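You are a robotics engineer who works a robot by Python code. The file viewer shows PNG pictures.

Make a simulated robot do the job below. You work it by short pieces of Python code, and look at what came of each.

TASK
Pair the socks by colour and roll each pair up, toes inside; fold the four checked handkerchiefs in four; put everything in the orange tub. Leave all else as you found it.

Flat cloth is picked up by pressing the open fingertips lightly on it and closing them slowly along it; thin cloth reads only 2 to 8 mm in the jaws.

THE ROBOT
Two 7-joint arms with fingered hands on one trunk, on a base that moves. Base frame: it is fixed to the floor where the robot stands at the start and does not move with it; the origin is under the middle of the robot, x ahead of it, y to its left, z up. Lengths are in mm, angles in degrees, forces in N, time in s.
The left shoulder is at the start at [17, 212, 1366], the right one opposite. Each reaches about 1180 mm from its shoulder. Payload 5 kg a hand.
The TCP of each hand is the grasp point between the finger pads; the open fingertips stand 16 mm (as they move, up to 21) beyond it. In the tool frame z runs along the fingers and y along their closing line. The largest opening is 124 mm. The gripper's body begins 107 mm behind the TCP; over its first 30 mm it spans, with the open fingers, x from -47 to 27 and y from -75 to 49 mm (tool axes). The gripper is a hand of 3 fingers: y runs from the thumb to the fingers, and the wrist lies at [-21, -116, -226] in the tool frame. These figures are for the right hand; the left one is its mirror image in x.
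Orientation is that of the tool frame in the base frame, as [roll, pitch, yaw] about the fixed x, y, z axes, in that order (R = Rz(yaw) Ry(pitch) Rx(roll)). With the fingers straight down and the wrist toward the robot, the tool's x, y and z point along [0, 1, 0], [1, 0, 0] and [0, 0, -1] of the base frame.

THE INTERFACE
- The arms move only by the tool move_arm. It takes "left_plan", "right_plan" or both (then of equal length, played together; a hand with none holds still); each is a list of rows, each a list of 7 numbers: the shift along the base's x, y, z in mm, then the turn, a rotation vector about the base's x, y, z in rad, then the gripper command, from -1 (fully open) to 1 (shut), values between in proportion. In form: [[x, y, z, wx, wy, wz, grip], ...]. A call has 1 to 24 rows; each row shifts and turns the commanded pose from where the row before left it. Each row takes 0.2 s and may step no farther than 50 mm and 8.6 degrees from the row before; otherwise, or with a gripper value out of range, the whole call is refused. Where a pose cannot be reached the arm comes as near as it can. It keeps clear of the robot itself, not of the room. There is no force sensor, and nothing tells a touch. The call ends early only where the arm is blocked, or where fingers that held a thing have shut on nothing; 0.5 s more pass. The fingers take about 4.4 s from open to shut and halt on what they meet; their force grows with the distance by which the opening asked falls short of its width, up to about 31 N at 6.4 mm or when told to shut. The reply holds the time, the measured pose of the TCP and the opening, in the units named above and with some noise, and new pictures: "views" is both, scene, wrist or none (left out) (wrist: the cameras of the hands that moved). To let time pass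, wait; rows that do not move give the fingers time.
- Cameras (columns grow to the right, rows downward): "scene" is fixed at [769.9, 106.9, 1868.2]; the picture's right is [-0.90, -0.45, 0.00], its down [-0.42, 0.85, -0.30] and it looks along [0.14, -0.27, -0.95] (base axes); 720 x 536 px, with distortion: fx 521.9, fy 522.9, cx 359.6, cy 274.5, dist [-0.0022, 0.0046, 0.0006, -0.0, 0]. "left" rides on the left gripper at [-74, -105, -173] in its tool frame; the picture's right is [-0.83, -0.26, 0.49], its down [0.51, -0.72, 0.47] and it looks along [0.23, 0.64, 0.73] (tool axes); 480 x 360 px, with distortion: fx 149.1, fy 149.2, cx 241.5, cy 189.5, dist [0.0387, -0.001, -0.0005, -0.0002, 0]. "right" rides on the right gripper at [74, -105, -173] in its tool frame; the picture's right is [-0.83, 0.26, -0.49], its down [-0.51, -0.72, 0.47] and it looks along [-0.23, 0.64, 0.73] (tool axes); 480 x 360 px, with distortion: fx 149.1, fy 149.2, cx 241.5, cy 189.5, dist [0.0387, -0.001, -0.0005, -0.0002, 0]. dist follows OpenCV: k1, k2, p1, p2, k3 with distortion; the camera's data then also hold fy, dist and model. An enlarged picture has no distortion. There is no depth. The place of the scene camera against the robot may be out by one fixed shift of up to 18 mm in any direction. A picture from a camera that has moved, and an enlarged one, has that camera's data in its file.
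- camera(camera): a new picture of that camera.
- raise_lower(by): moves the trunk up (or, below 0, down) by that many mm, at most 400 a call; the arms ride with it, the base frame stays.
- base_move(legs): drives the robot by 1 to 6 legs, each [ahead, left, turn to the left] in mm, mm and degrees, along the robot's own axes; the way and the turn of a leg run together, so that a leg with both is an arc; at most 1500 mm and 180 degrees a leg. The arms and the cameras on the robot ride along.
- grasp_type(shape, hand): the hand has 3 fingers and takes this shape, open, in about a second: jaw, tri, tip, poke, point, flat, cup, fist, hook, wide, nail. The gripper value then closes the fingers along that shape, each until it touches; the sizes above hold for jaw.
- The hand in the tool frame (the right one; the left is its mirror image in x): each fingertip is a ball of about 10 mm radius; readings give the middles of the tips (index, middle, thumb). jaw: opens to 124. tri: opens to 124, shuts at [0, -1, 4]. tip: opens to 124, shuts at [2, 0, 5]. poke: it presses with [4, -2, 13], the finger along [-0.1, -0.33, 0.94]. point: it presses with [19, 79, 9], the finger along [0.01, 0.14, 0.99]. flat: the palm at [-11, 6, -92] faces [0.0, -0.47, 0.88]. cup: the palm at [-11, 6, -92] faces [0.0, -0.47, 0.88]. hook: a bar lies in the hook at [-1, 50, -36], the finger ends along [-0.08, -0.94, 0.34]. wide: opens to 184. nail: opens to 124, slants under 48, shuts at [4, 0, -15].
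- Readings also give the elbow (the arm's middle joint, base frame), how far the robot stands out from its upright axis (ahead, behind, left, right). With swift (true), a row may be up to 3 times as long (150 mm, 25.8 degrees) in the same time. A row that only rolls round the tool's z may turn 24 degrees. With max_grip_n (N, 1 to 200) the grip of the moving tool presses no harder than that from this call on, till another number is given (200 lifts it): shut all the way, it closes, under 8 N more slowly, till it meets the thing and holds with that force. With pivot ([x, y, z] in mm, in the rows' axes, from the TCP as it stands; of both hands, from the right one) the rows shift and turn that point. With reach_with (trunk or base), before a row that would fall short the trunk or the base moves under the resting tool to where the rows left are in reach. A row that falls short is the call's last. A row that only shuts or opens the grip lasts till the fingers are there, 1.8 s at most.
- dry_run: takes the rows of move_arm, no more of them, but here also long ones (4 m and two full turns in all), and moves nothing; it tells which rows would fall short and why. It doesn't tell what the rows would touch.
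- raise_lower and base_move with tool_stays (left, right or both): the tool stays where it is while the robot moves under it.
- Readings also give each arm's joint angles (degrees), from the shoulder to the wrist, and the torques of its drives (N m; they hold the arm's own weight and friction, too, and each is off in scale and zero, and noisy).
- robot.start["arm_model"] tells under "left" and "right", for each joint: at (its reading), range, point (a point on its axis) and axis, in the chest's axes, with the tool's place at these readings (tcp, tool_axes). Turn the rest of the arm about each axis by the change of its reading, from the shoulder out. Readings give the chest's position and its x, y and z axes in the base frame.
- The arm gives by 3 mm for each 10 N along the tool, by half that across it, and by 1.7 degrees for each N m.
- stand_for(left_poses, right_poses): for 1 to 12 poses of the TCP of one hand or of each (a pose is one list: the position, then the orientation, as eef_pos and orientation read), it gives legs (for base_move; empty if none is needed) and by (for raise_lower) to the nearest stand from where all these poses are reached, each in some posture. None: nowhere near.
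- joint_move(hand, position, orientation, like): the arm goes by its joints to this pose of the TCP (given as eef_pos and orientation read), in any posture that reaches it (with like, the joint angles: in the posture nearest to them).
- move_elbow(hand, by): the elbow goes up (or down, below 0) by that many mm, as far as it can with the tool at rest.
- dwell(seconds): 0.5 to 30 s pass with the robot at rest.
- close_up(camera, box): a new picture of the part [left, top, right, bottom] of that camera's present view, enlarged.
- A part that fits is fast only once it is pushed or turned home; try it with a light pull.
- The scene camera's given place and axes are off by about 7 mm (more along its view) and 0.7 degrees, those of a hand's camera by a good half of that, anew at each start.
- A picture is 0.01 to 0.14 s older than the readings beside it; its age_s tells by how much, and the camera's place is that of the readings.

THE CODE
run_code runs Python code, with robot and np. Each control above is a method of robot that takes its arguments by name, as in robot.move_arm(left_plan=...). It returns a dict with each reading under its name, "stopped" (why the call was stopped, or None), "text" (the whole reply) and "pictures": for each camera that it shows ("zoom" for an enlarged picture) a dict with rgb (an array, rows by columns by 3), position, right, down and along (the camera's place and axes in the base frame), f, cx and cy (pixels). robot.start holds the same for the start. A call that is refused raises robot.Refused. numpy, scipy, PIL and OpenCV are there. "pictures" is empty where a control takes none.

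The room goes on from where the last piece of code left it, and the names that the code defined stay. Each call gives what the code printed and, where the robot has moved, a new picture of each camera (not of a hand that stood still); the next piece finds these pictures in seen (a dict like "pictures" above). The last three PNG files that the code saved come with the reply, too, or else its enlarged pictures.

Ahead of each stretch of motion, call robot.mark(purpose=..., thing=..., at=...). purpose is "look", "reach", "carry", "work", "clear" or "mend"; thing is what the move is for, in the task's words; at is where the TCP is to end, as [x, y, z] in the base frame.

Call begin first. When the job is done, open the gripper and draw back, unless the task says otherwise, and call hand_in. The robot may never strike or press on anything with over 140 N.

Request:
begin()

```text
The code runs in /workdir/runs/start0.
t: 0.0
left_eef_pos: [733.6, 239.6, 941.3]
left_orientation: [-179.7, -0.3, 89.9]
left_grip_width: 123.7
left_shape: jaw
left_fingertips: [[-9.3, 70.4, 4.5], [15.9, 70.7, 4.6], [0.1, -71.7, 2.0]]
left_joint angles: [34.0, 13.9, -6.6, 101.9, 11.7, -87.1, 9.0]
left_joint torques: [33.38, 5.87, 5.32, 12.33, -0.46, 1.28, -0.1]
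left_elbow: [236.1, 323.1, 954.0]
right_eef_pos: [489.8, -355.9, 924.5]
right_orientation: [-179.9, 0.1, 89.8]
right_grip_width: 123.7
right_shape: jaw
right_fingertips: [[8.9, 71.4, 3.2], [-16.0, 71.6, 4.2], [-0.2, -71.5, 2.0]]
right_joint angles: [5.5, 12.7, 17.8, 130.9, 20.9, -92.0, -4.6]
right_joint torques: [12.65, 12.94, 5.24, 14.0, 0.46, 1.33, -0.09]
right_elbow: [11.0, -327.2, 900.1]
trunk travel left (down, up): [-549.0, 15.0]
robot x, y, heading: [0.8, -0.9, -0.0]
stands out: [830.0, 260.0, 390.0, 440.0]
chest position: [-2.9, -0.1, 1369.7]
chest axes: [[0.9838, 0.0, -0.1794], [0.0, 1.0, 0.0], [0.1794, 0.0, 0.9838]]
at 0 s; pictures: scene, right, left
```

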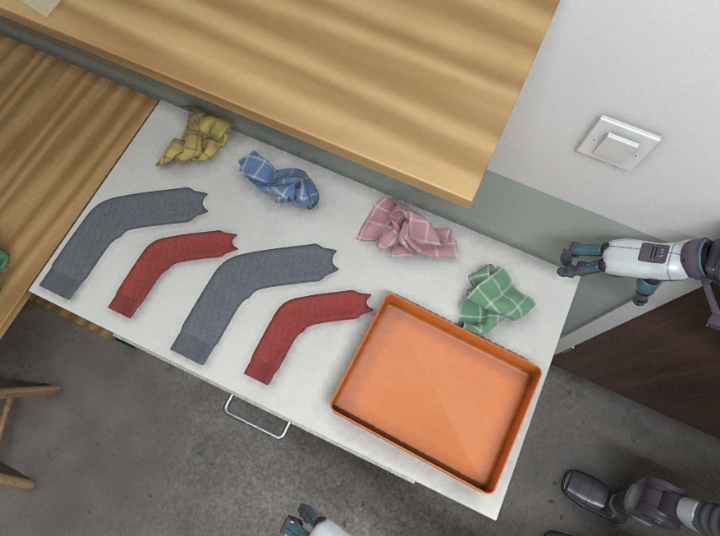

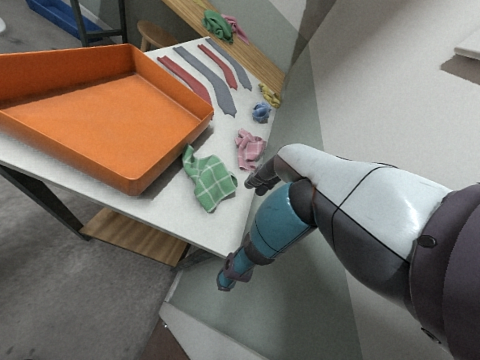

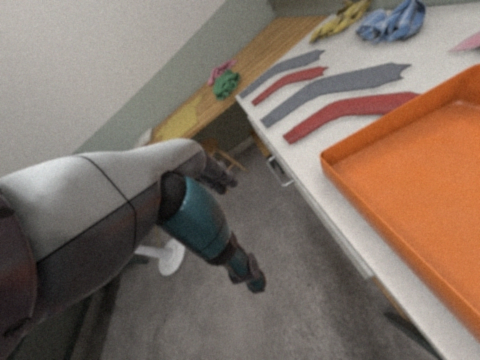

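```python
import numpy as np, cv2, json
from PIL import Image
s=robot.start
print(s.keys())
print(s['text'])
print(json.dumps(s['arm_model'],default=str))
for k,v in s['pictures'].items():
    print(k,{a:b for a,b in v.items() if a!='rgb'})
z=robot.close_up(camera='scene',box=[130,80,370,260])
print({a:b for a,b in z['pictures']['zoom'].items() if a!='rgb'}, z['pictures']['zoom']['rgb'].shape)
z2=robot.close_up(camera='scene',box=[340,175,580,355])
z3=robot.close_up(camera='scene',box=[20,150,380,420])
```

```text
dict_keys(['stopped', 'text', 't', 'left_eef_pos', 'left_orientation', 'left_grip_width', 'left_shape', 'left_fingertips', 'left_joint angles', 'left_joint torques', 'left_elbow', 'right_eef_pos', 'right_orientation', 'right_grip_width', 'right_shape', 'right_fingertips', 'right_joint angles', 'right_joint torques', 'right_elbow', 'trunk travel left (down, up)', 'robot x, y, heading', 'stands out', 'chest position', 'chest axes', 'pictures', 'arm_model'])
t: 0.0
left_eef_pos: [733.6, 239.6, 941.3]
left_orientation: [-179.7, -0.3, 89.9]
left_grip_width: 123.7
left_shape: jaw
left_fingertips: [[-9.3, 70.4, 4.5], [15.9, 70.7, 4.6], [0.1, -71.7, 2.0]]
left_joint angles: [34.0, 13.9, -6.6, 101.9, 11.7, -87.1, 9.0]
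left_joint torques: [33.38, 5.87, 5.32, 12.33, -0.46, 1.28, -0.1]
left_elbow: [236.1, 323.1, 954.0]
right_eef_pos: [489.8, -355.9, 924.5]
right_orientation: [-179.9, 0.1, 89.8]
right_grip_width: 123.7
right_shape: jaw
right_fingertips: [[8.9, 71.4, 3.2], [-16.0, 71.6, 4.2], [-0.2, -71.5, 2.0]]
right_joint angles: [5.5, 12.7, 17.8, 130.9, 20.9, -92.0, -4.6]
right_joint torques: [12.65, 12.94, 5.24, 14.0, 0.46, 1.33, -0.09]
right_elbow: [11.0, -327.2, 900.1]
trunk travel left (down, up): [-549.0, 15.0]
robot x, y, heading: [0.8, -0.9, -0.0]
stands out: [830.0, 260.0, 390.0, 440.0]
chest position: [-2.9, -0.1, 1369.7]
chest axes: [[0.9838, 0.0, -0.1794], [0.0, 1.0, 0.0], [0.1794, 0.0, 0.9838]]
{"left": {"at": [33.97, 13.9, -6.65, 101.91, 11.72, -87.11, 8.97], "range": [[-66.0, 170.0], [-23.0, 147.0], [-147.0, 147.0], [2.0, 144.0], [-164.0, 164.0], [-115.0, 115.0], [-172.0, 172.0]], "point": [[20.0, 127.9, 0.0], [20.0, 211.7, 0.0], [97.8, 246.2, -115.5], [309.6, 322.6, -366.0], [435.1, 307.7, -293.3], [648.1, 259.8, -87.2], [688.4, 260.0, -124.6]], "axis": [[0.0, -1.0, 0.0], [0.8293, 0.0, 0.5588], [-0.5424, -0.2403, 0.805], [0.0373, -0.9642, -0.2626], [-0.7093, 0.1596, -0.6866], [-0.1065, -0.9871, -0.1194], [-0.7316, -0.0035, 0.6817]], "slides": [false, false, false, false, false, false, false], "tcp": [801.4, 239.5, -289.2], "tool_axes": [[0.0002, 1.0, 0.0054], [0.9847, -0.0011, 0.1741], [0.1741, 0.0053, -0.9847]]}, "right": {"at": [5.47, 12.66, 17.82, 130.91, 20.89, -91.96, -4.65], "range": [[-66.0, 170.0], [-23.0, 147.0], [-147.0, 147.0], [2.0, 144.0], [-164.0, 164.0], [-115.0, 115.0], [-172.0, 172.0]], "point": [[20.0, -128.0, 0.0], [20.0, -211.7, 0.0], [33.3, -243.2, -139.4], [98.3, -327.3, -459.0], [214.9, -351.9, -374.9], [410.2, -376.5, -148.2], [450.6, -376.7, -185.5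]], "axis": [[0.0, -1.0, 0.0], [-0.9954, 0.0, -0.0953], [0.093, -0.2191, -0.9713], [-0.3245, -0.9289, 0.1785], [0.6504, -0.0821, 0.7551], [-0.0583, -0.9966, -0.0582], [0.7346, -0.0034, -0.6785]], "slides": [false, false, false, false, false, false, false], "tcp": [564.4, -356.0, -349.5], "tool_axes": [[0.0034, 1.0, -0.0013], [0.984, -0.0031, 0.1784], [0.1784, -0.0019, -0.984]]}}
scene {'position': array([ 769.9,  106.9, 1868.2]), 'right': array([-0.8953, -0.4454,  0.    ]), 'down': array([-0.4242,  0.8527, -0.3048]), 'along': array([ 0.1358, -0.2729, -0.9524]), 'f': 521.9, 'cx': 359.6, 'cy': 274.5, 'fy': 522.9, 'dist': array([-0.0022,  0.0046,  0.0006, -0.    ,  0.    ]), 'model': 'radial', 'age_s': 0.029}
right {'position': array([ 385.1, -282.2, 1097.2]), 'right': array([ 0.2597, -0.8296,  0.4944]), 'down': array([-0.7237, -0.5062, -0.4691]), 'along': array([ 0.6394, -0.2359, -0.7318]), 'f': 149.1, 'cx': 241.5, 'cy': 189.5, 'fy': 149.2, 'dist': array([ 0.0387, -0.001 , -0.0005, -0.0002,  0.    ]), 'model': 'radial', 'age_s': 0.018}
left {'position': array([ 630. ,  165.1, 1114.5]), 'right': array([-0.2655, -0.8275, -0.4947]), 'down': array([-0.7234,  0.5103, -0.4652]), 'along': array([ 0.6373,  0.2344, -0.7341]), 'f': 149.1, 'cx': 241.5, 'cy': 189.5, 'fy': 149.2, 'dist': array([ 0.0387, -0.001 , -0.0005, -0.0002,  0.    ]), 'model': 'radial', 'age_s': 0.043}
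{'position': array([ 769.9,  106.9, 1868.2]), 'right': array([-0.8953, -0.4454,  0.    ]), 'down': array([-0.4242,  0.8527, -0.3048]), 'along': array([ 0.1358, -0.2729, -0.9524]), 'f': 1564.3, 'cx': 688.6, 'cy': 582.8, 'age_s': 0.029} (540, 720, 3)
at 0 s; pictures: 002_zoom.png, 003_zoom.png, 004_zoom.png
```

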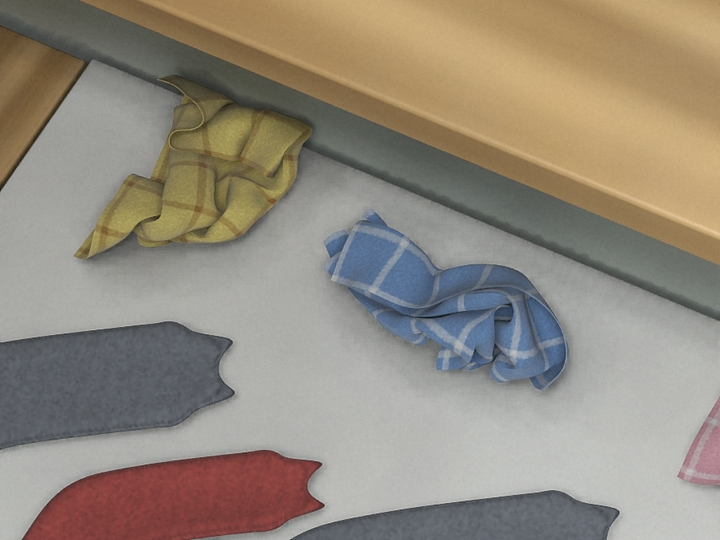

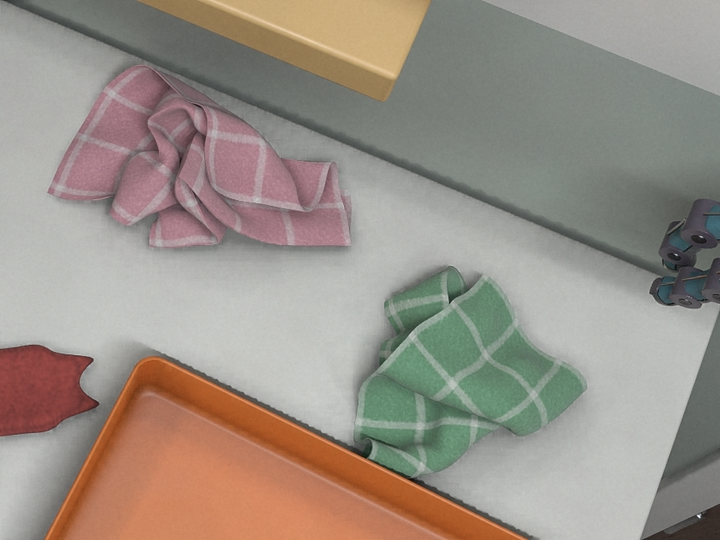

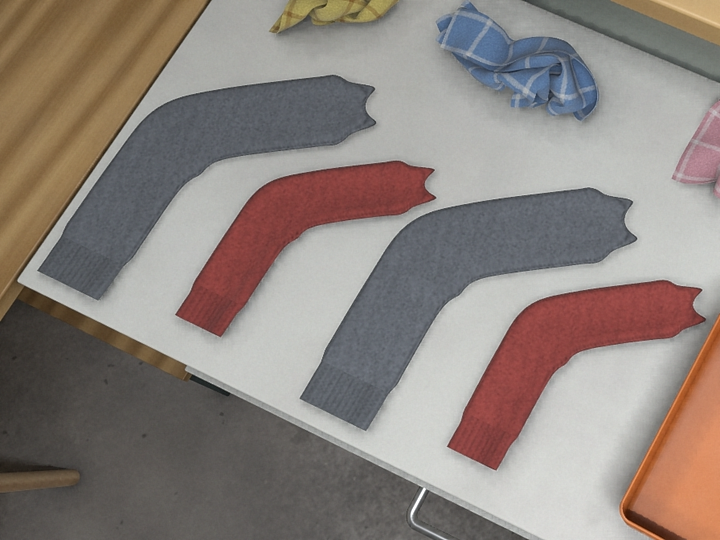

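```python
def ray(p,u,v):
    f=p['f']; fy=p.get('fy',f)
    if 'dist' in p and p['dist'] is not None:
        K=np.array([[f,0,p['cx']],[0,fy,p['cy']],[0,0,1.]])
        x,y=cv2.undistortPointsIter(np.array([[[u,v]]],float),K,np.array(p['dist'],float),None,None,(3,100,1e-9))[0,0]
    else: x,y=(u-p['cx'])/f,(v-p['cy'])/fy
    d=np.array(p['along'])+x*np.array(p['right'])+y*np.array(p['down'])
    return np.array(p['position'],float),d/np.linalg.norm(d)
def onz(p,u,v,z):
    o,d=ray(p,u,v); return o+d*(z-o[2])/d[2]
def proj(p,P):
    P=np.atleast_2d(np.array(P,float))-np.array(p['position'])
    zc=P@p['along']; x=P@p['right']/zc; y=P@p['down']/zc
    if 'dist' in p and p['dist'] is not None:
        k1,k2,p1,p2,k3=p['dist']; r2=x*x+y*y; s=1+k1*r2+k2*r2**2+k3*r2**3
        x,y=x*s+2*p1*x*y+p2*(r2+2*x*x), y*s+p1*(r2+2*y*y)+2*p2*x*y
    return np.stack([p['f']*x+p['cx'],p.get('fy',p['f'])*y+p['cy']],1)
def tri(obs):
    A=np.zeros((3,3));b=np.zeros(3);rs=[ray(*o) for o in obs]
    for o,d in rs:
        M=np.eye(3)-np.outer(d,d);A+=M;b+=M@o
    P=np.linalg.solve(A,b)
    return P.round(1),[round(np.linalg.norm(np.cross(P-o,d)),1) for o,d in rs]
S0=s['pictures']['scene'];R0=s['pictures']['right'];L0=s['pictures']['left']
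zr=robot.close_up(camera='right',box=[90,20,330,280])['pictures']['zoom']
zl=robot.close_up(camera='left',box=[220,0,480,195])['pictures']['zoom']
zs=robot.close_up(camera='scene',box=[300,240,660,536])['pictures']['zoom']
print(zr['rgb'].shape,zl['rgb'].shape,zs['rgb'].shape)
```

```text
(358, 480, 3) (358, 480, 3) (540, 720, 3)
at 0 s; pictures: 005_zoom.png, 006_zoom.png, 007_zoom.png
```

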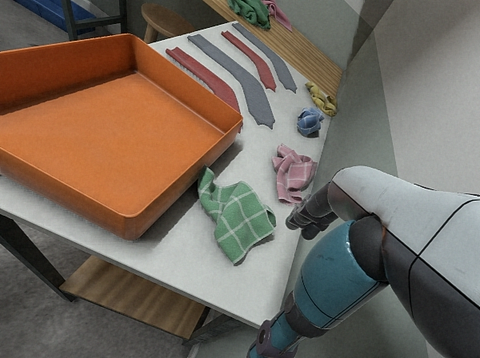

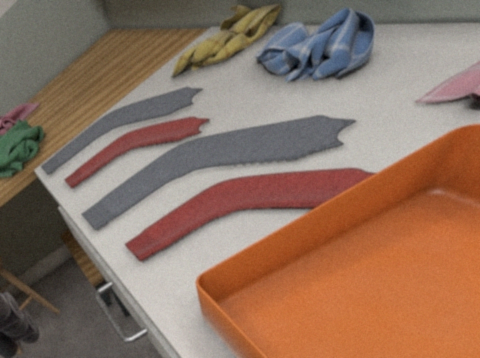

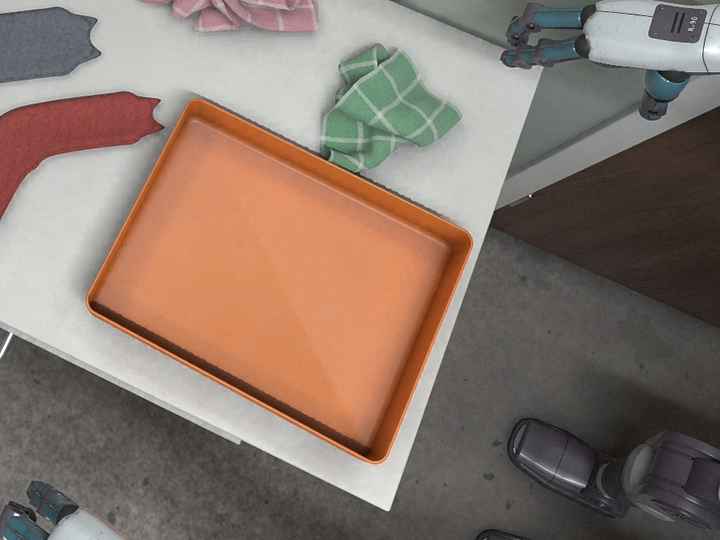

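```python
Z3=z3['pictures']['zoom']
print('table far-front', tri([(S0,29,291),(zl,35,170),(zr,236,21)]))
print('red cuff a', tri([(Z3,447,446),(zl,125,244)]))
print('red cuff b', tri([(Z3,497,470),(zl,141,261)]))
print('grey cuff a', tri([(Z3,301,398),(zl,83,214)]))
print('grey cuff b', tri([(Z3,367,431),(zl,95,229)]))
print('grey toe', tri([(Z3,637,239),(zl,356,121),(zr,273,129)]))
print('green corner', tri([(zs,461,117),(zr,235,265)]))
print('tub rim far front', tri([(zs,87,303),(zl,198,278),(zr,133,34)]))
print('tub rim far back', tri([(zs,192,99),(zl,468,126),(zr,242,119)]))
print('tub rim near back', tri([(zs,472,238),(zr,130,218)]))
print('table near back', tri([(S0,579,278),(R0,226,259)]))
for z in (700,720,740,760):
    print(z,[onz(S0,u,v,z).round() for u,v in [(29,291),(160,100),(579,278),(496,519)]])
```

```text
table far-front (array([1577.6,  132.9,  746.3]), [np.float64(16.3), np.float64(8.5), np.float64(10.1)])
red cuff a (array([1047.4,   85.2,  761.2]), [np.float64(7.6), np.float64(7.6)])
red cuff b (array([987.5,  84.2, 764.2]), [np.float64(6.9), np.float64(6.9)])
grey cuff a (array([1215.7,  108.6,  753. ]), [np.float64(9.6), np.float64(9.6)])
grey cuff b (array([1130.6,  108.9,  763.5]), [np.float64(7.8), np.float64(7.8)])
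grey toe (array([ 979.3, -230.8,  768.8]), [np.float64(31.8), np.float64(5.5), np.float64(27.4)])
green corner (array([ 554.5, -326.8,  760.1]), [np.float64(5.4), np.float64(5.4)])
tub rim far front (array([852. ,  63.2, 827. ]), [np.float64(9.7), np.float64(4.1), np.float64(7.7)])
tub rim far back (array([ 844.6, -189.7,  823.4]), [np.float64(9.1), np.float64(5.2), np.float64(5.0)])
tub rim near back (array([ 510.5, -178.5,  824. ]), [np.float64(5.3), np.float64(5.3)])
table near back (array([ 483.7, -421.7,  747.4]), [np.float64(4.8), np.float64(4.8)])
700 [array([1607.,  151.,  700.]), array([1622., -425.,  700.]), array([ 472., -449.,  700.]), array([454., 117., 700.])]
720 [array([1593.,  150.,  720.]), array([1607., -416.,  720.]), array([ 477., -440.,  720.]), array([459., 117., 720.])]
740 [array([1579.,  149.,  740.]), array([1592., -407.,  740.]), array([ 482., -430.,  740.]), array([465., 116., 740.])]
760 [array([1564.,  148.,  760.]), array([1578., -398.,  760.]), array([ 487., -421.,  760.]), array([470., 116., 760.])]
at 0 s; pictures: none, as the robot has not moved
```

```python
ZT=755
def ortho(p,x0,x1,y0,y1,z=None,sc=1.0,grid=50,fn=None):
    # view as robot at the long side sees it: right = -x, up = -y
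    z=ZT if z is None else z
    W=int((x1-x0)*sc);H=int((y1-y0)*sc)
    uu,vv=np.meshgrid(np.arange(W),np.arange(H))
    P=np.stack([x1-uu/sc,y0+vv/sc,np.full(uu.shape,z)],-1).reshape(-1,3)
    q=proj(p,P).reshape(H,W,2).astype(np.float32)
    im=cv2.remap(p['rgb'],q[...,0],q[...,1],cv2.INTER_CUBIC)
    if grid:
        ov=im.copy()
        for x in range(int(np.ceil(x0/grid)*grid),int(x1)+1,grid):
            u=int((x1-x)*sc);cv2.line(ov,(u,0),(u,H),(0,255,255),1)
        for y in range(int(np.ceil(y0/grid)*grid),int(y1)+1,grid):
            v=int((y-y0)*sc);cv2.line(ov,(0,v),(W,v),(0,255,255),1)
        im=cv2.addWeighted(im,0.75,ov,0.25,0)
        for x in range(int(np.ceil(x0/grid)*grid),int(x1)+1,grid):
            cv2.putText(im,str(x),(int((x1-x)*sc)-14,11),0,0.36,(255,0,0),1,cv2.LINE_AA)
        for y in range(int(np.ceil(y0/grid)*grid),int(y1)+1,grid):
            cv2.putText(im,str(y),(1,int((y-y0)*sc)+4),0,0.36,(255,0,0),1,cv2.LINE_AA)
    if fn: Image.fromarray(im).save(fn)
    return im
ortho(S0,420,1660,-480,220,fn='o.png')
print('foot',onz(S0,562,482,30),onz(S0,547,534,30))
print('stool',onz(S0,58,389,0),onz(S0,32,484,0),onz(S0,5,260,760))
print('handle',onz(S0,226,410,680),onz(S0,281,438,680))
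Image.fromarray(cv2.resize(L0['rgb'],None,fx=2,fy=2,interpolation=cv2.INTER_CUBIC)).save('l.png')
Image.fromarray(cv2.resize(R0['rgb'],None,fx=2,fy=2,interpolation=cv2.INTER_CUBIC)).save('r.png')
print([m for m in dir(robot) if not m.startswith('_')])
```

```text
foot [119.85008452 -77.14023722  30.        ] [110.46752485  90.30580483  30.        ]
stool [1797.16651852  420.33318042    0.        ] [1687.54945502  711.38010059    0.        ] [1657.55815573  113.77978267  760.        ]
handle [1063.77734005  178.30282242  680.        ] [926.44204998 175.71948102 680.        ]
['Refused', 'start']
at 0 s; pictures: o.png, l.png, r.png
```

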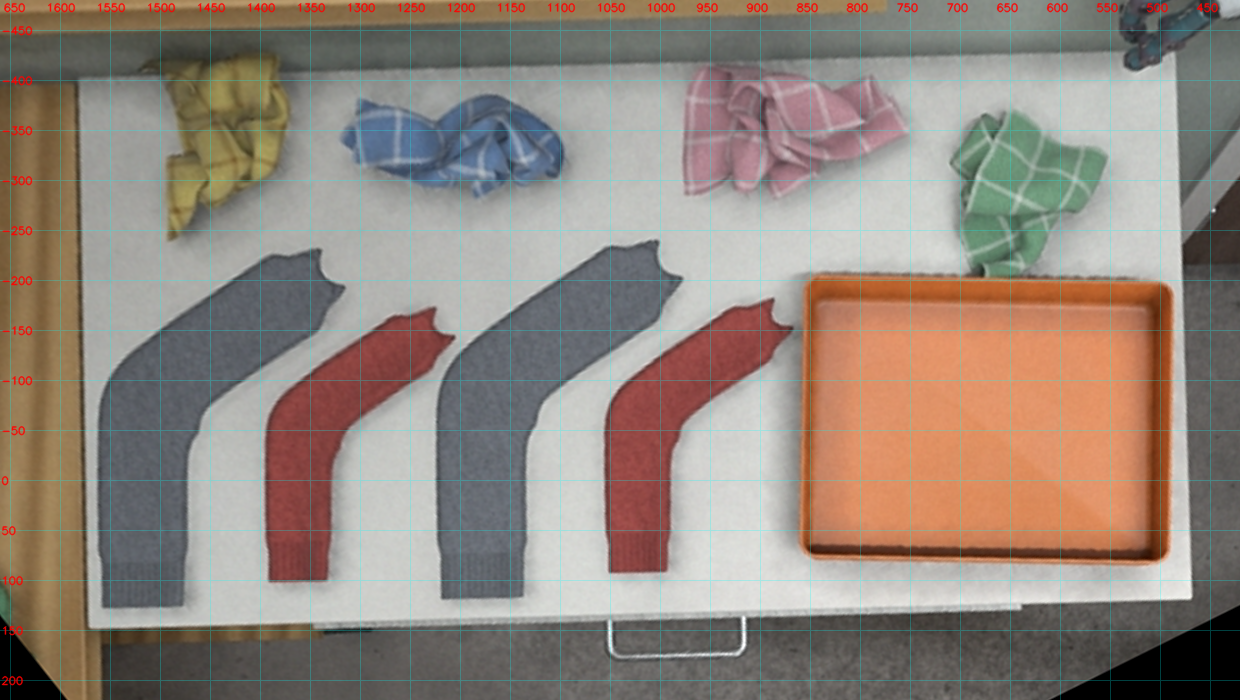

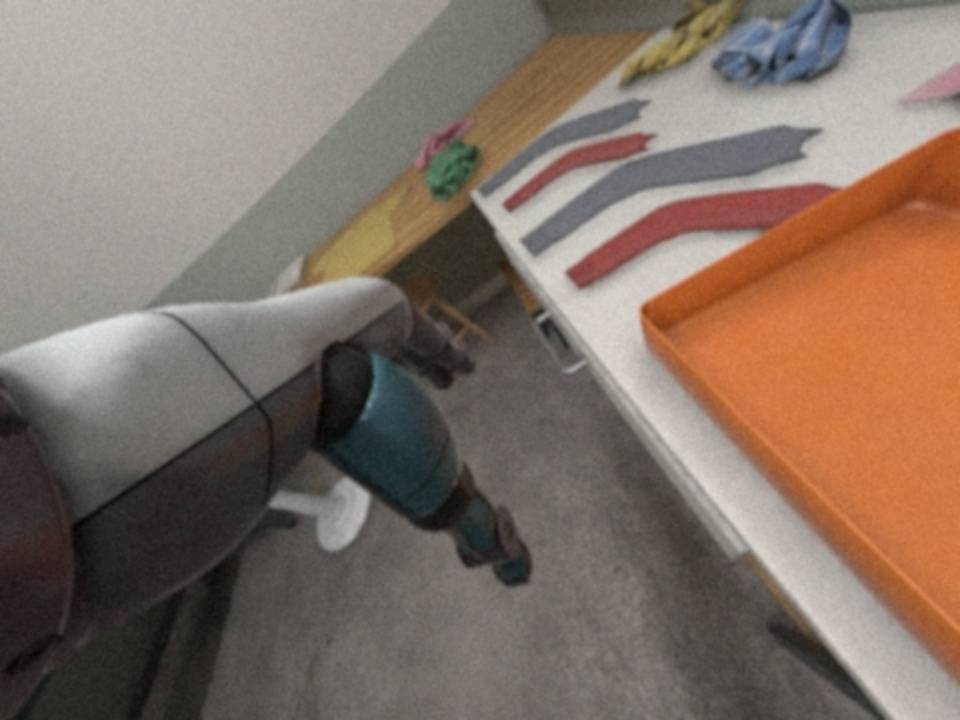

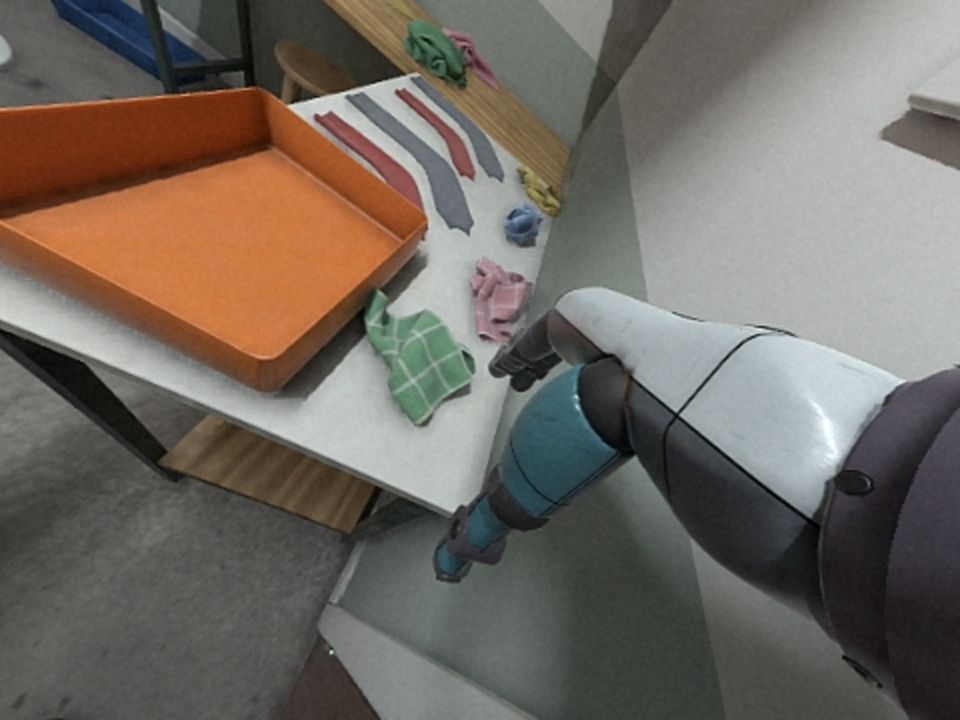

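```python
print('white base',onz(L0,171,257,20).round(),onz(R0,2,26,20).round(), onz(L0,160,274,20).round(), onz(L0,180,243,20).round())
print('dark',onz(L0,147,261,30).round())
print('blue',onz(R0,78,38,0).round(),onz(R0,28,12,0).round())
print('rack',onz(R0,85,46,0).round(),onz(R0,85,38,300).round(), onz(R0,124,33,300).round())
print('stool seat',onz(R0,140,24,450).round(), onz(L0,215,143,450).round())
a=robot.close_up(camera='left',box=[100,190,260,310])
b=robot.close_up(camera='right',box=[0,0,180,135])
c=robot.close_up(camera='right',box=[240,0,480,180])
print(robot.stand_for(left_poses=[[1500,-100,780,180,0,0],[1450,-350,780,180,0,0],[1200,100,780,180,0,0]],right_poses=[[1000,50,780,180,0,0],[620,-300,780,180,0,0],[1300,-150,780,180,0,0]])['text'])
```

```text
white base [1305. 1469.   20.] [1454. 1318.   20.] [1199. 1609.   20.] [1397. 1347.   20.]
dark [1407. 1822.   30.]
blue [1849. 1226.    0.] [1753. 1469.    0.]
rack [1814. 1146.    0.] [1491.  810.  300.] [1844.  826.  300.]
stool seat [1812.  678.  450.] [1831.  459.  450.]
legs: [[1125.0, 300.0, 0.0], [0.0, 0.0, -60.0]]
by: 0.0
at 0 s; pictures: scene, 008_zoom.png, 009_zoom.png, 010_zoom.png
```

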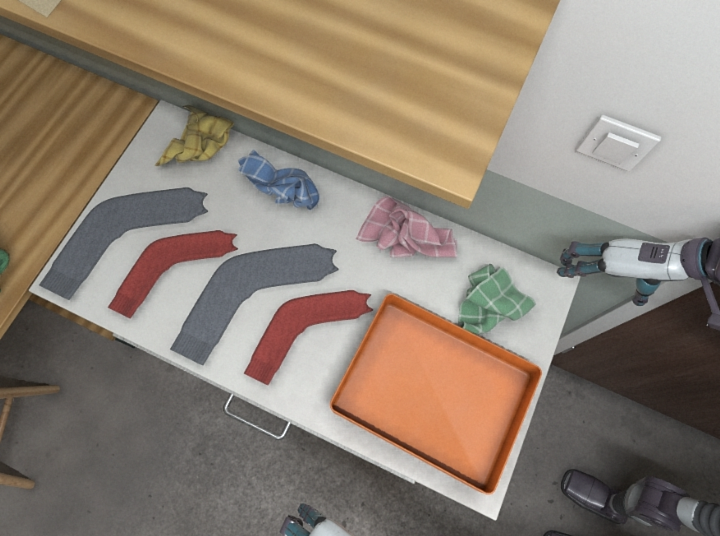

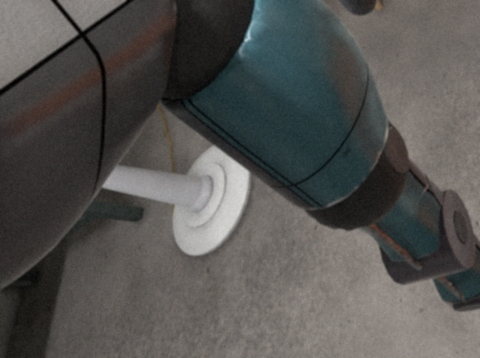

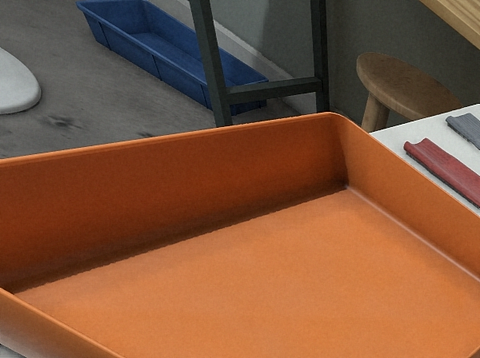

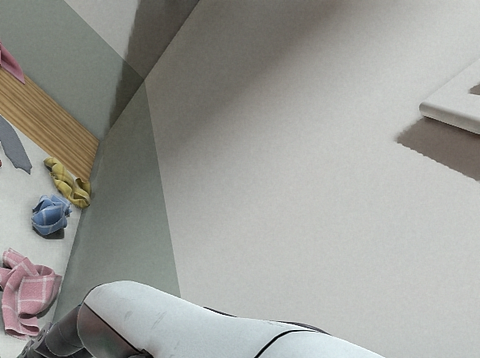

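```python
for z in (1200,1250,1300,1350,1400,1500):
    a=onz(S0,470,205,z); b=onz(S0,100,55,z); print(z,a.round(),b.round(),proj(R0,[a,b]).round().tolist(),proj(L0,[a,b]).round().tolist())
print('floor seen by left cam',[onz(L0,u,v,0).round().tolist() for u,v in [(40,355),(120,355),(240,355),(100,300)]])
def twist(dx,dy,th):
    t=np.radians(th)
    if abs(t)<1e-6: return [dx,dy,0]
    V=np.array([[np.sin(t)/t,-(1-np.cos(t))/t],[(1-np.cos(t))/t,np.sin(t)/t]])
    a,l=np.linalg.solve(V,[dx,dy]); return [float(a),float(l),float(th)]
robot.mark(purpose='reach',thing='grey sock',at=[1518,100,800])
r=robot.base_move(legs=[twist(380,620,-20)])
print(r['text'])
```

```text
1200 [ 772. -245. 1200.] [1386. -225. 1200.] [[370.0, -182.0], [319.0, -46.0]] [[-276.0, 886.0], [285.0, -238.0]]
1250 [ 772. -219. 1250.] [1340. -200. 1250.] [[441.0, -434.0], [330.0, -89.0]] [[-198.0, 934.0], [274.0, -345.0]]
1300 [ 772. -193. 1300.] [1294. -175. 1300.] [[536.0, -798.0], [346.0, -150.0]] [[-4.0, 736.0], [254.0, -524.0]]
1350 [ 771. -166. 1350.] [1247. -151. 1350.] [[-14673.0, 52987.0], [370.0, -246.0]] [[107.0, 614.0], [214.0, -804.0]]
1400 [ 771. -140. 1400.] [1201. -126. 1400.] [[35328230.0, -132298318.0], [411.0, -407.0]] [[175.0, 539.0], [303.0, 1026.0]]
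1500 [ 771.  -87. 1500.] [1109.  -76. 1500.] [[22.0, 1088.0], [360.0, -267.0]] [[254.0, 455.0], [-64285.0, -353795.0]]
floor seen by left cam [[1061.0, 3492.0, 0.0], [742.0, 2024.0, 0.0], [511.0, 880.0, 0.0], [1293.0, 2598.0, 0.0]]
t: 6.5
left_eef_pos: [1147.6, 582.5, 941.5]
left_orientation: [-179.7, -0.3, 69.8]
left_grip_width: 123.7
left_shape: jaw
left_fingertips: [[-9.3, 70.4, 4.5], [15.9, 70.7, 4.6], [0.1, -71.7, 2.0]]
left_joint angles: [34.0, 13.9, -6.6, 101.9, 11.7, -87.1, 9.0]
left_joint torques: [32.65, 5.37, 4.83, 12.33, -0.34, 1.21, 0.21]
left_elbow: [709.1, 831.9, 954.0]
right_eef_pos: [713.3, 107.7, 924.3]
right_orientation: [-179.9, 0.1, 69.7]
right_grip_width: 123.7
right_shape: jaw
right_fingertips: [[8.9, 71.4, 3.2], [-16.0, 71.6, 4.2], [-0.2, -71.5, 2.0]]
right_joint angles: [5.5, 12.7, 17.8, 130.9, 20.9, -92.0, -4.6]
right_joint torques: [12.51, 12.74, 5.52, 14.06, 0.5, 1.32, -0.05]
right_elbow: [274.0, 300.0, 900.1]
trunk travel left (down, up): [-549.0, 15.0]
robot x, y, heading: [379.9, 611.8, -20.3]
stands out: [830.0, 260.0, 390.0, 440.0]
chest position: [373.6, 611.5, 1369.6]
chest axes: [[0.9235, -0.3391, -0.1794], [0.3448, 0.9387, 0.0004], [0.1683, -0.0622, 0.9838]]
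at 6 s; pictures: scene, right, left
```

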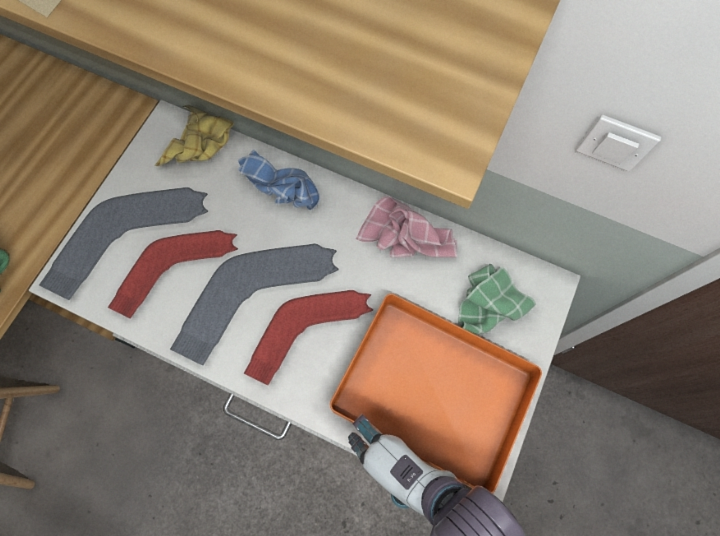

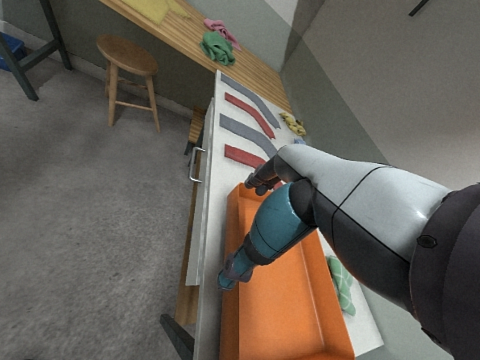

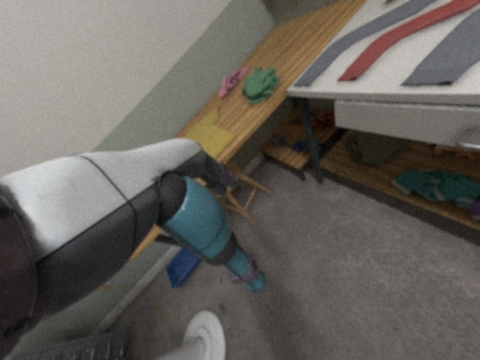

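```python
PICS={'start':s['pictures'],'a':dict(seen)}
def ony(p,u,v,y):
    o,d=ray(p,u,v); return o+d*(y-o[1])/d[1]
R1=seen['right'];L1=seen['left'];S1=seen['scene']
print('bracket',ony(R1,410,15,-415).round(),ony(R1,428,0,-415).round())
print('fan',onz(L1,205,340,20).round())
st=r
def goto_legs(st,X,Y,H):
    x,y,h=st['robot x, y, heading']; c,s_=np.cos(np.radians(h)),np.sin(np.radians(h))
    dx,dy=X-x,Y-y
    return twist(c*dx+s_*dy,-s_*dx+c*dy,H-h)
leg=goto_legs(st,1200,490,-90);print(leg)
b=ony(R1,410,15,-415)
if b[2]>1150:
    st=robot.base_move(legs=[leg]); print(st['text'])
```

```text
bracket [1434. -415. 1262.] [1422. -415. 1298.]
fan [1348. 1440.   20.]
[605.2189706804321, 642.2937462633118, -69.7]
t: 12.7
left_eef_pos: [1436.5, -249.6, 941.6]
left_orientation: [-179.7, -0.3, 0.1]
left_grip_width: 123.7
left_shape: jaw
left_fingertips: [[-9.3, 70.4, 4.5], [15.9, 70.7, 4.6], [0.1, -71.7, 2.0]]
left_joint angles: [34.0, 13.9, -6.7, 101.9, 11.7, -87.1, 9.0]
left_joint torques: [32.54, 6.95, 4.89, 11.69, -0.51, 1.35, 0.1]
left_elbow: [1518.1, 247.9, 954.2]
right_eef_pos: [840.3, -7.6, 924.4]
right_orientation: [-180.0, 0.1, 0.0]
right_grip_width: 123.7
right_shape: jaw
right_fingertips: [[8.9, 71.4, 3.2], [-16.0, 71.6, 4.2], [-0.2, -71.5, 2.0]]
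right_joint angles: [5.5, 12.7, 17.8, 130.9, 20.9, -92.0, -4.6]
right_joint torques: [12.78, 12.56, 5.08, 13.59, 0.47, 1.36, -0.1]
right_elbow: [868.1, 469.9, 900.0]
trunk travel left (down, up): [-549.0, 15.0]
robot x, y, heading: [1196.0, 483.2, -89.9]
stands out: [830.0, 260.0, 390.0, 440.0]
chest position: [1194.6, 486.3, 1369.6]
chest axes: [[0.0031, -0.9838, -0.1791], [1.0, 0.0031, 0.0003], [0.0002, -0.1791, 0.9838]]
cut short: leg 1
at 13 s; pictures: scene, right, left
```

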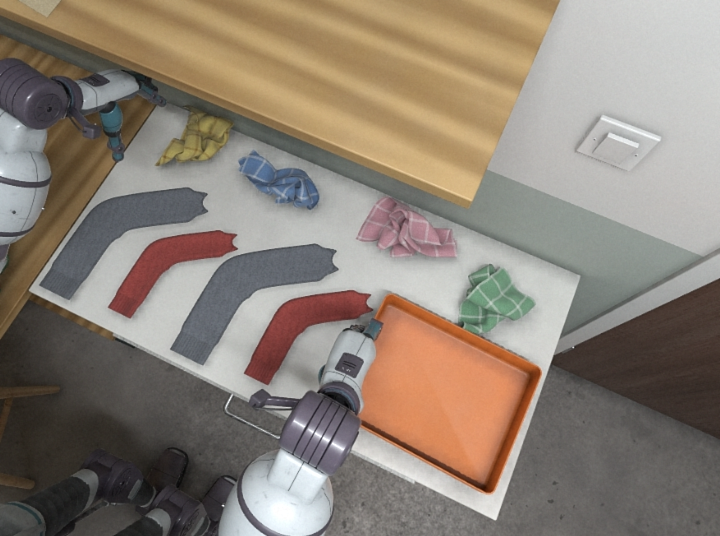

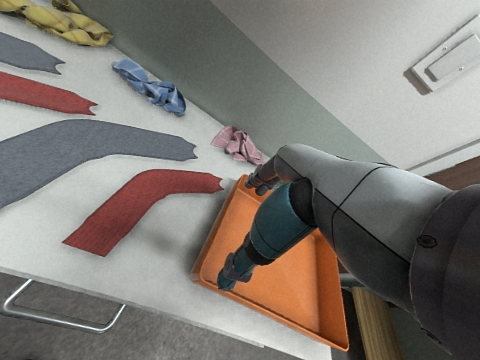

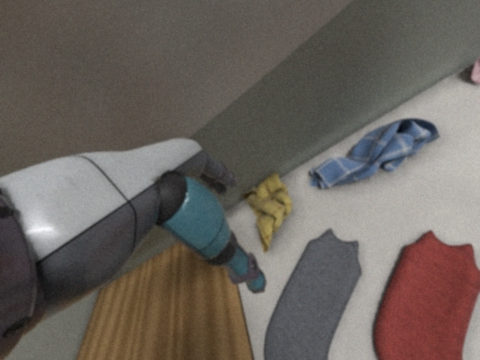

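```python
print(st['stopped'], st.get('cut short'))
PICS['b']=dict(seen); stb=st
def zoom(cam,box):
    return robot.close_up(camera=cam,box=box)['pictures']['zoom']
zr1=zoom('right',[30,130,250,295])
zr2=zoom('right',[20,40,220,190])
zl1=zoom('left',[240,150,480,330])
```

```text
None leg 1
at 13 s; pictures: 017_zoom.png, 018_zoom.png, 019_zoom.png
```

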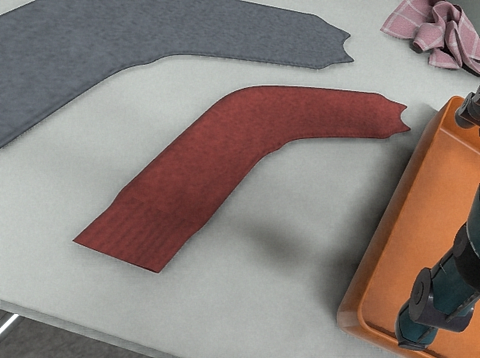

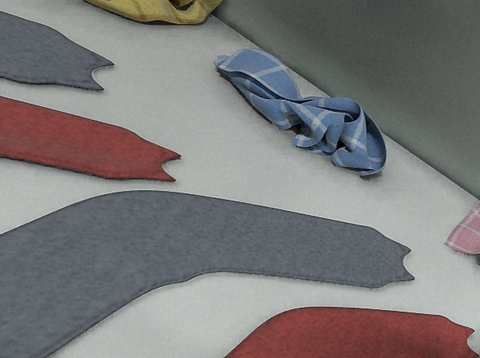

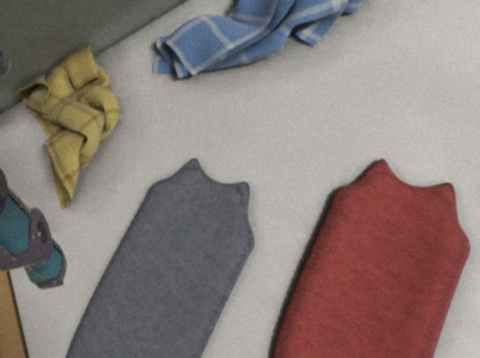

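```python
zs1=zoom('scene',[80,70,200,160+10])
zs2=zoom('scene',[300,280,420,370])
zs3=zoom('scene',[20,170,260,350])
for z_ in (zs1,zs2):
    from scipy.spatial.transform import Rotation as Rot
    for h in ('left','right'):
        R=Rot.from_euler('xyz',st[h+'_orientation'],degrees=True)
        tips=R.apply(st[h+'_fingertips'])+st[h+'_eef_pos']
        print(h,proj(z_,tips).round().tolist())
```

```text
left [[519.0, 178.0], [465.0, 153.0], [288.0, 454.0]]
right [[1582.0, 1387.0], [1648.0, 1419.0], [1414.0, 1783.0]]
left [[-784.0, -1061.0], [-845.0, -1089.0], [-1041.0, -755.0]]
right [[396.0, 281.0], [469.0, 317.0], [209.0, 721.0]]
at 13 s; pictures: 020_zoom.png, 021_zoom.png, 022_zoom.png
```

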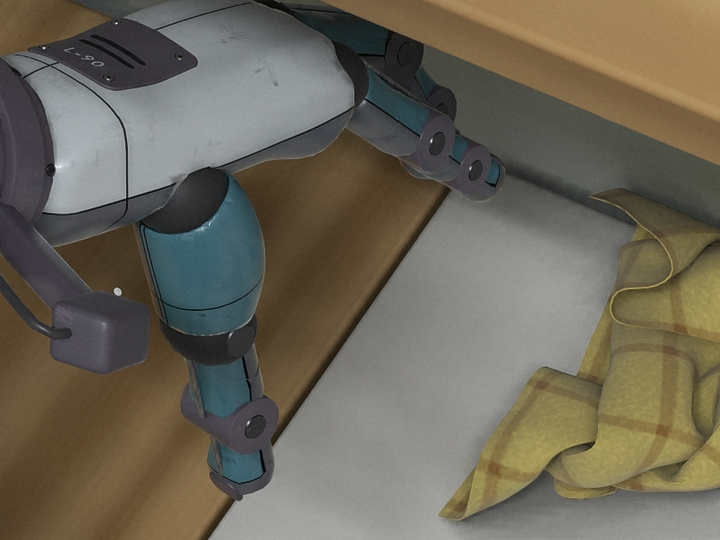

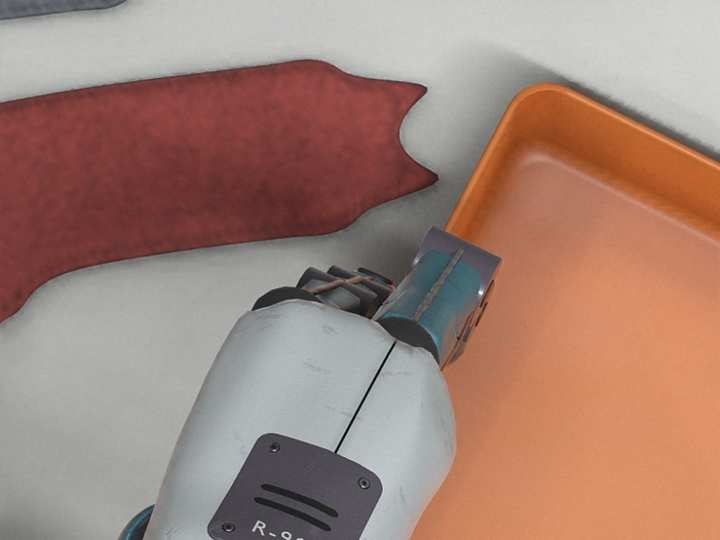

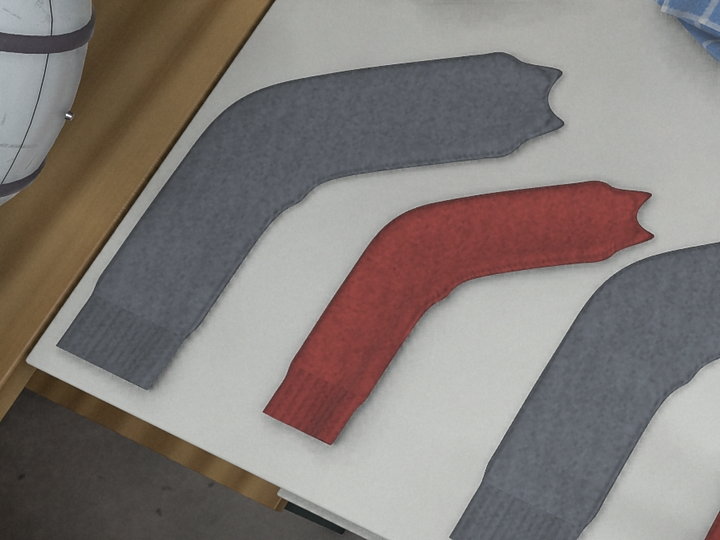

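```python
from scipy.optimize import least_squares
def corr(p,c):
    q=dict(p); M=np.stack([p['right'],p['down'],p['along']],1)
    U,_,Vt=np.linalg.svd(M);M=U@Vt
    q['position']=np.array(p['position'])+M@c[:3]
    M2=M@Rot.from_rotvec(np.radians(c[3:6])).as_matrix()
    q['right'],q['down'],q['along']=M2[:,0],M2[:,1],M2[:,2]
    return q
def tipsof(st,h):
    return Rot.from_euler('xyz',st[h+'_orientation'],degrees=True).apply(st[h+'_fingertips'])+st[h+'_eef_pos']
OBS=[] # (cam, poseid, pic, name, u, v, sigma)
def add(cam,pid,pic,sig,**k):
    for n,(u,v) in k.items(): OBS.append((cam,pid,pic,n,u,v,sig))
add('scene',None,zs3,1.5,gAa=(56,346),gAb=(149,390),gAf=(563,73),gAn=(564,125),rAa=(263,411),rAb=(333,445),rAf=(652,194),rAn=(654,237),tFF=(25,360))
add('scene',None,Z3,1.5,gBa=(301,398),gBb=(367,431),rBa=(447,446),rBb=(497,470),gBf=(633,201),gBn=(637,239))
add('scene',None,zs2,2,rBf=(427,88),rBn=(439,179))
add('scene',None,zs1,2,yel=(439,516)); add('scene',None,zs1,8,Lth=(238,480),Lin=(486,184))
add('scene',None,zs,1.5,grn=(461,117),tNF=(390,511)); add('scene',None,zs,4,Rth=(653,108),Rin=(509,59))
add('scene',None,S0,1,tNB=(579,278),tFB=(160,100),pnk=(356,239))
add('right','rb',zr1,1.5,rBa=(73,240),rBb=(159,273),rBf=(407,107),rBn=(411,129),gBf=(351,35),gBn=(354,61),pnk=(381,29))
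add('right','rb',zr2,1.5,gAf=(114,65),gAn=(104,90),rAf=(181,156),rAn=(176,180),gBf=(411,250),gBn=(415,279),pnk=(445,243))
add('left','lb',zl1,1.5,gAf=(195,158),gAn=(247,182),rAf=(382,158),rAn=(452,183),yel=(64,208))
add('left','l0',zl,1.5,rBa=(125,244),rBb=(141,261),gBa=(83,214),gBb=(95,229),gBn=(356,121),tFF=(35,170),pnk=(416,101),yel=(173,76))
add('right','r0',zr,1.5,grn=(235,265),tFF=(236,21)); add('right','r0',R0,1.5,tNB=(226,259))
add('left','l1',L1,1.5,tFF=(287,91),gBa=(405,84),rAa=(340,79))
add('right','r1',R1,1.5,tFF=(217,70),tNB=(383,343))
FIX={'Lth':tipsof(stb,'left')[2],'Lin':tipsof(stb,'left')[0],'Rth':tipsof(s,'right')[2],'Rin':tipsof(s,'right')[0]}
def hprior(n):
    if n in FIX: return None
    if n[0]=='t': return (0,0.5)
    if n in('yel','grn','pnk'): return (4,6)
    return (5,2) if n[-1] in 'ab' else (3,1.5)
def bundle(zt_prior=None):
    names=sorted({o[3] for o in OBS}); pids=sorted({o[1] for o in OBS if o[1]})
    P0=[FIX[n] if n in FIX else onz(*[(o[2],o[4],o[5]) for o in OBS if o[3]==n][0],ZT) for n in names]
    x0=np.concatenate([np.zeros(18+6*len(pids)),[ZT],np.ravel(P0)])
    k=18+6*len(pids)
    def f(x):
        C={'scene':x[:6],'left':x[6:12],'right':x[12:18]}; res=[x[:3]/12,x[3:6]/0.6,x[6:9]/3,x[9:12]/0.35,x[12:15]/3,x[15:18]/0.35]
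        D={p:x[18+6*i:24+6*i] for i,p in enumerate(pids)}
        for d in D.values(): res+= [d[:3]/2.5,d[3:]/0.25]
        P=dict(zip(names,x[k+1:].reshape(-1,3)))
        for n in names:
            if n in FIX: res.append((P[n]-FIX[n])/2.5)
            else: h,sg=hprior(n); res.append([(P[n][2]-x[k]-h)/sg])
        if zt_prior: res.append([(x[k]-zt_prior[0])/zt_prior[1]])
        for cam,pid,pic,n,u,v,sg in OBS:
            res.append((proj(corr(pic,C[cam]+(D[pid] if pid else 0)),P[n])[0]-[u,v])/sg)
        return np.concatenate(res)
    o=least_squares(f,x0,loss='soft_l1',f_scale=2); x=o.x
    rr=f(x)[-2*len(OBS):].reshape(-1,2)
    print('bad',[(ob[0],ob[1],ob[3],e.round(1).tolist()) for ob,e in zip(OBS,rr) if np.linalg.norm(e)>2])
    cov=np.linalg.inv(o.jac.T@o.jac)
    print('ZT',x[k],np.sqrt(cov[k,k]))
    return {'scene':x[:6],'left':x[6:12],'right':x[12:18]},dict(zip(names,x[k+1:].reshape(-1,3))),x[k]
CAL,PT,zt=bundle()
print({k:v.round(2).tolist() for k,v in CAL.items()}); print({k:v.round().tolist() for k,v in PT.items()})
ZT=zt
ortho(corr(S0,CAL['scene']),420,1660,-480,220,z=ZT+3,fn='o.png');
```

```text
bad [('left', 'l0', 'gBn', [-4.1, 13.1]), ('right', 'r0', 'tNB', [4.0, -0.3])]
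ZT 762.1817904348287 3.686385603244937
{'scene': [2.47, -2.84, 15.5, 0.23, 0.31, 0.42], 'left': [1.41, -0.86, 2.37, 0.25, -0.42, -0.24], 'right': [-0.78, -1.08, -3.61, 0.16, -0.27, -0.11]}
{'Lin': [1426.0, -322.0, 937.0], 'Lth': [1436.0, -177.0, 939.0], 'Rin': [561.0, -347.0, 921.0], 'Rth': [417.0, -356.0, 923.0], 'gAa': [1538.0, 108.0, 767.0], 'gAb': [1458.0, 106.0, 767.0], 'gAf': [1324.0, -242.0, 765.0], 'gAn': [1300.0, -205.0, 765.0], 'gBa': [1206.0, 101.0, 767.0], 'gBb': [1127.0, 101.0, 768.0], 'gBf': [994.0, -248.0, 765.0], 'gBn': [969.0, -213.0, 766.0], 'grn': [554.0, -326.0, 767.0], 'pnk': [968.0, -290.0, 765.0], 'rAa': [1376.0, 83.0, 768.0], 'rAb': [1317.0, 82.0, 767.0], 'rAf': [1211.0, -184.0, 766.0], 'rAn': [1192.0, -155.0, 766.0], 'rBa': [1044.0, 78.0, 767.0], 'rBb': [986.0, 77.0, 767.0], 'rBf': [880.0, -190.0, 765.0], 'rBn': [862.0, -161.0, 765.0], 'tFB': [1563.0, -411.0, 762.0], 'tFF': [1555.0, 127.0, 762.0], 'tNB': [486.0, -423.0, 762.0], 'tNF': [473.0, 107.0, 762.0], 'yel': [1473.0, -251.0, 765.0]}
at 13 s; pictures: o.png
```

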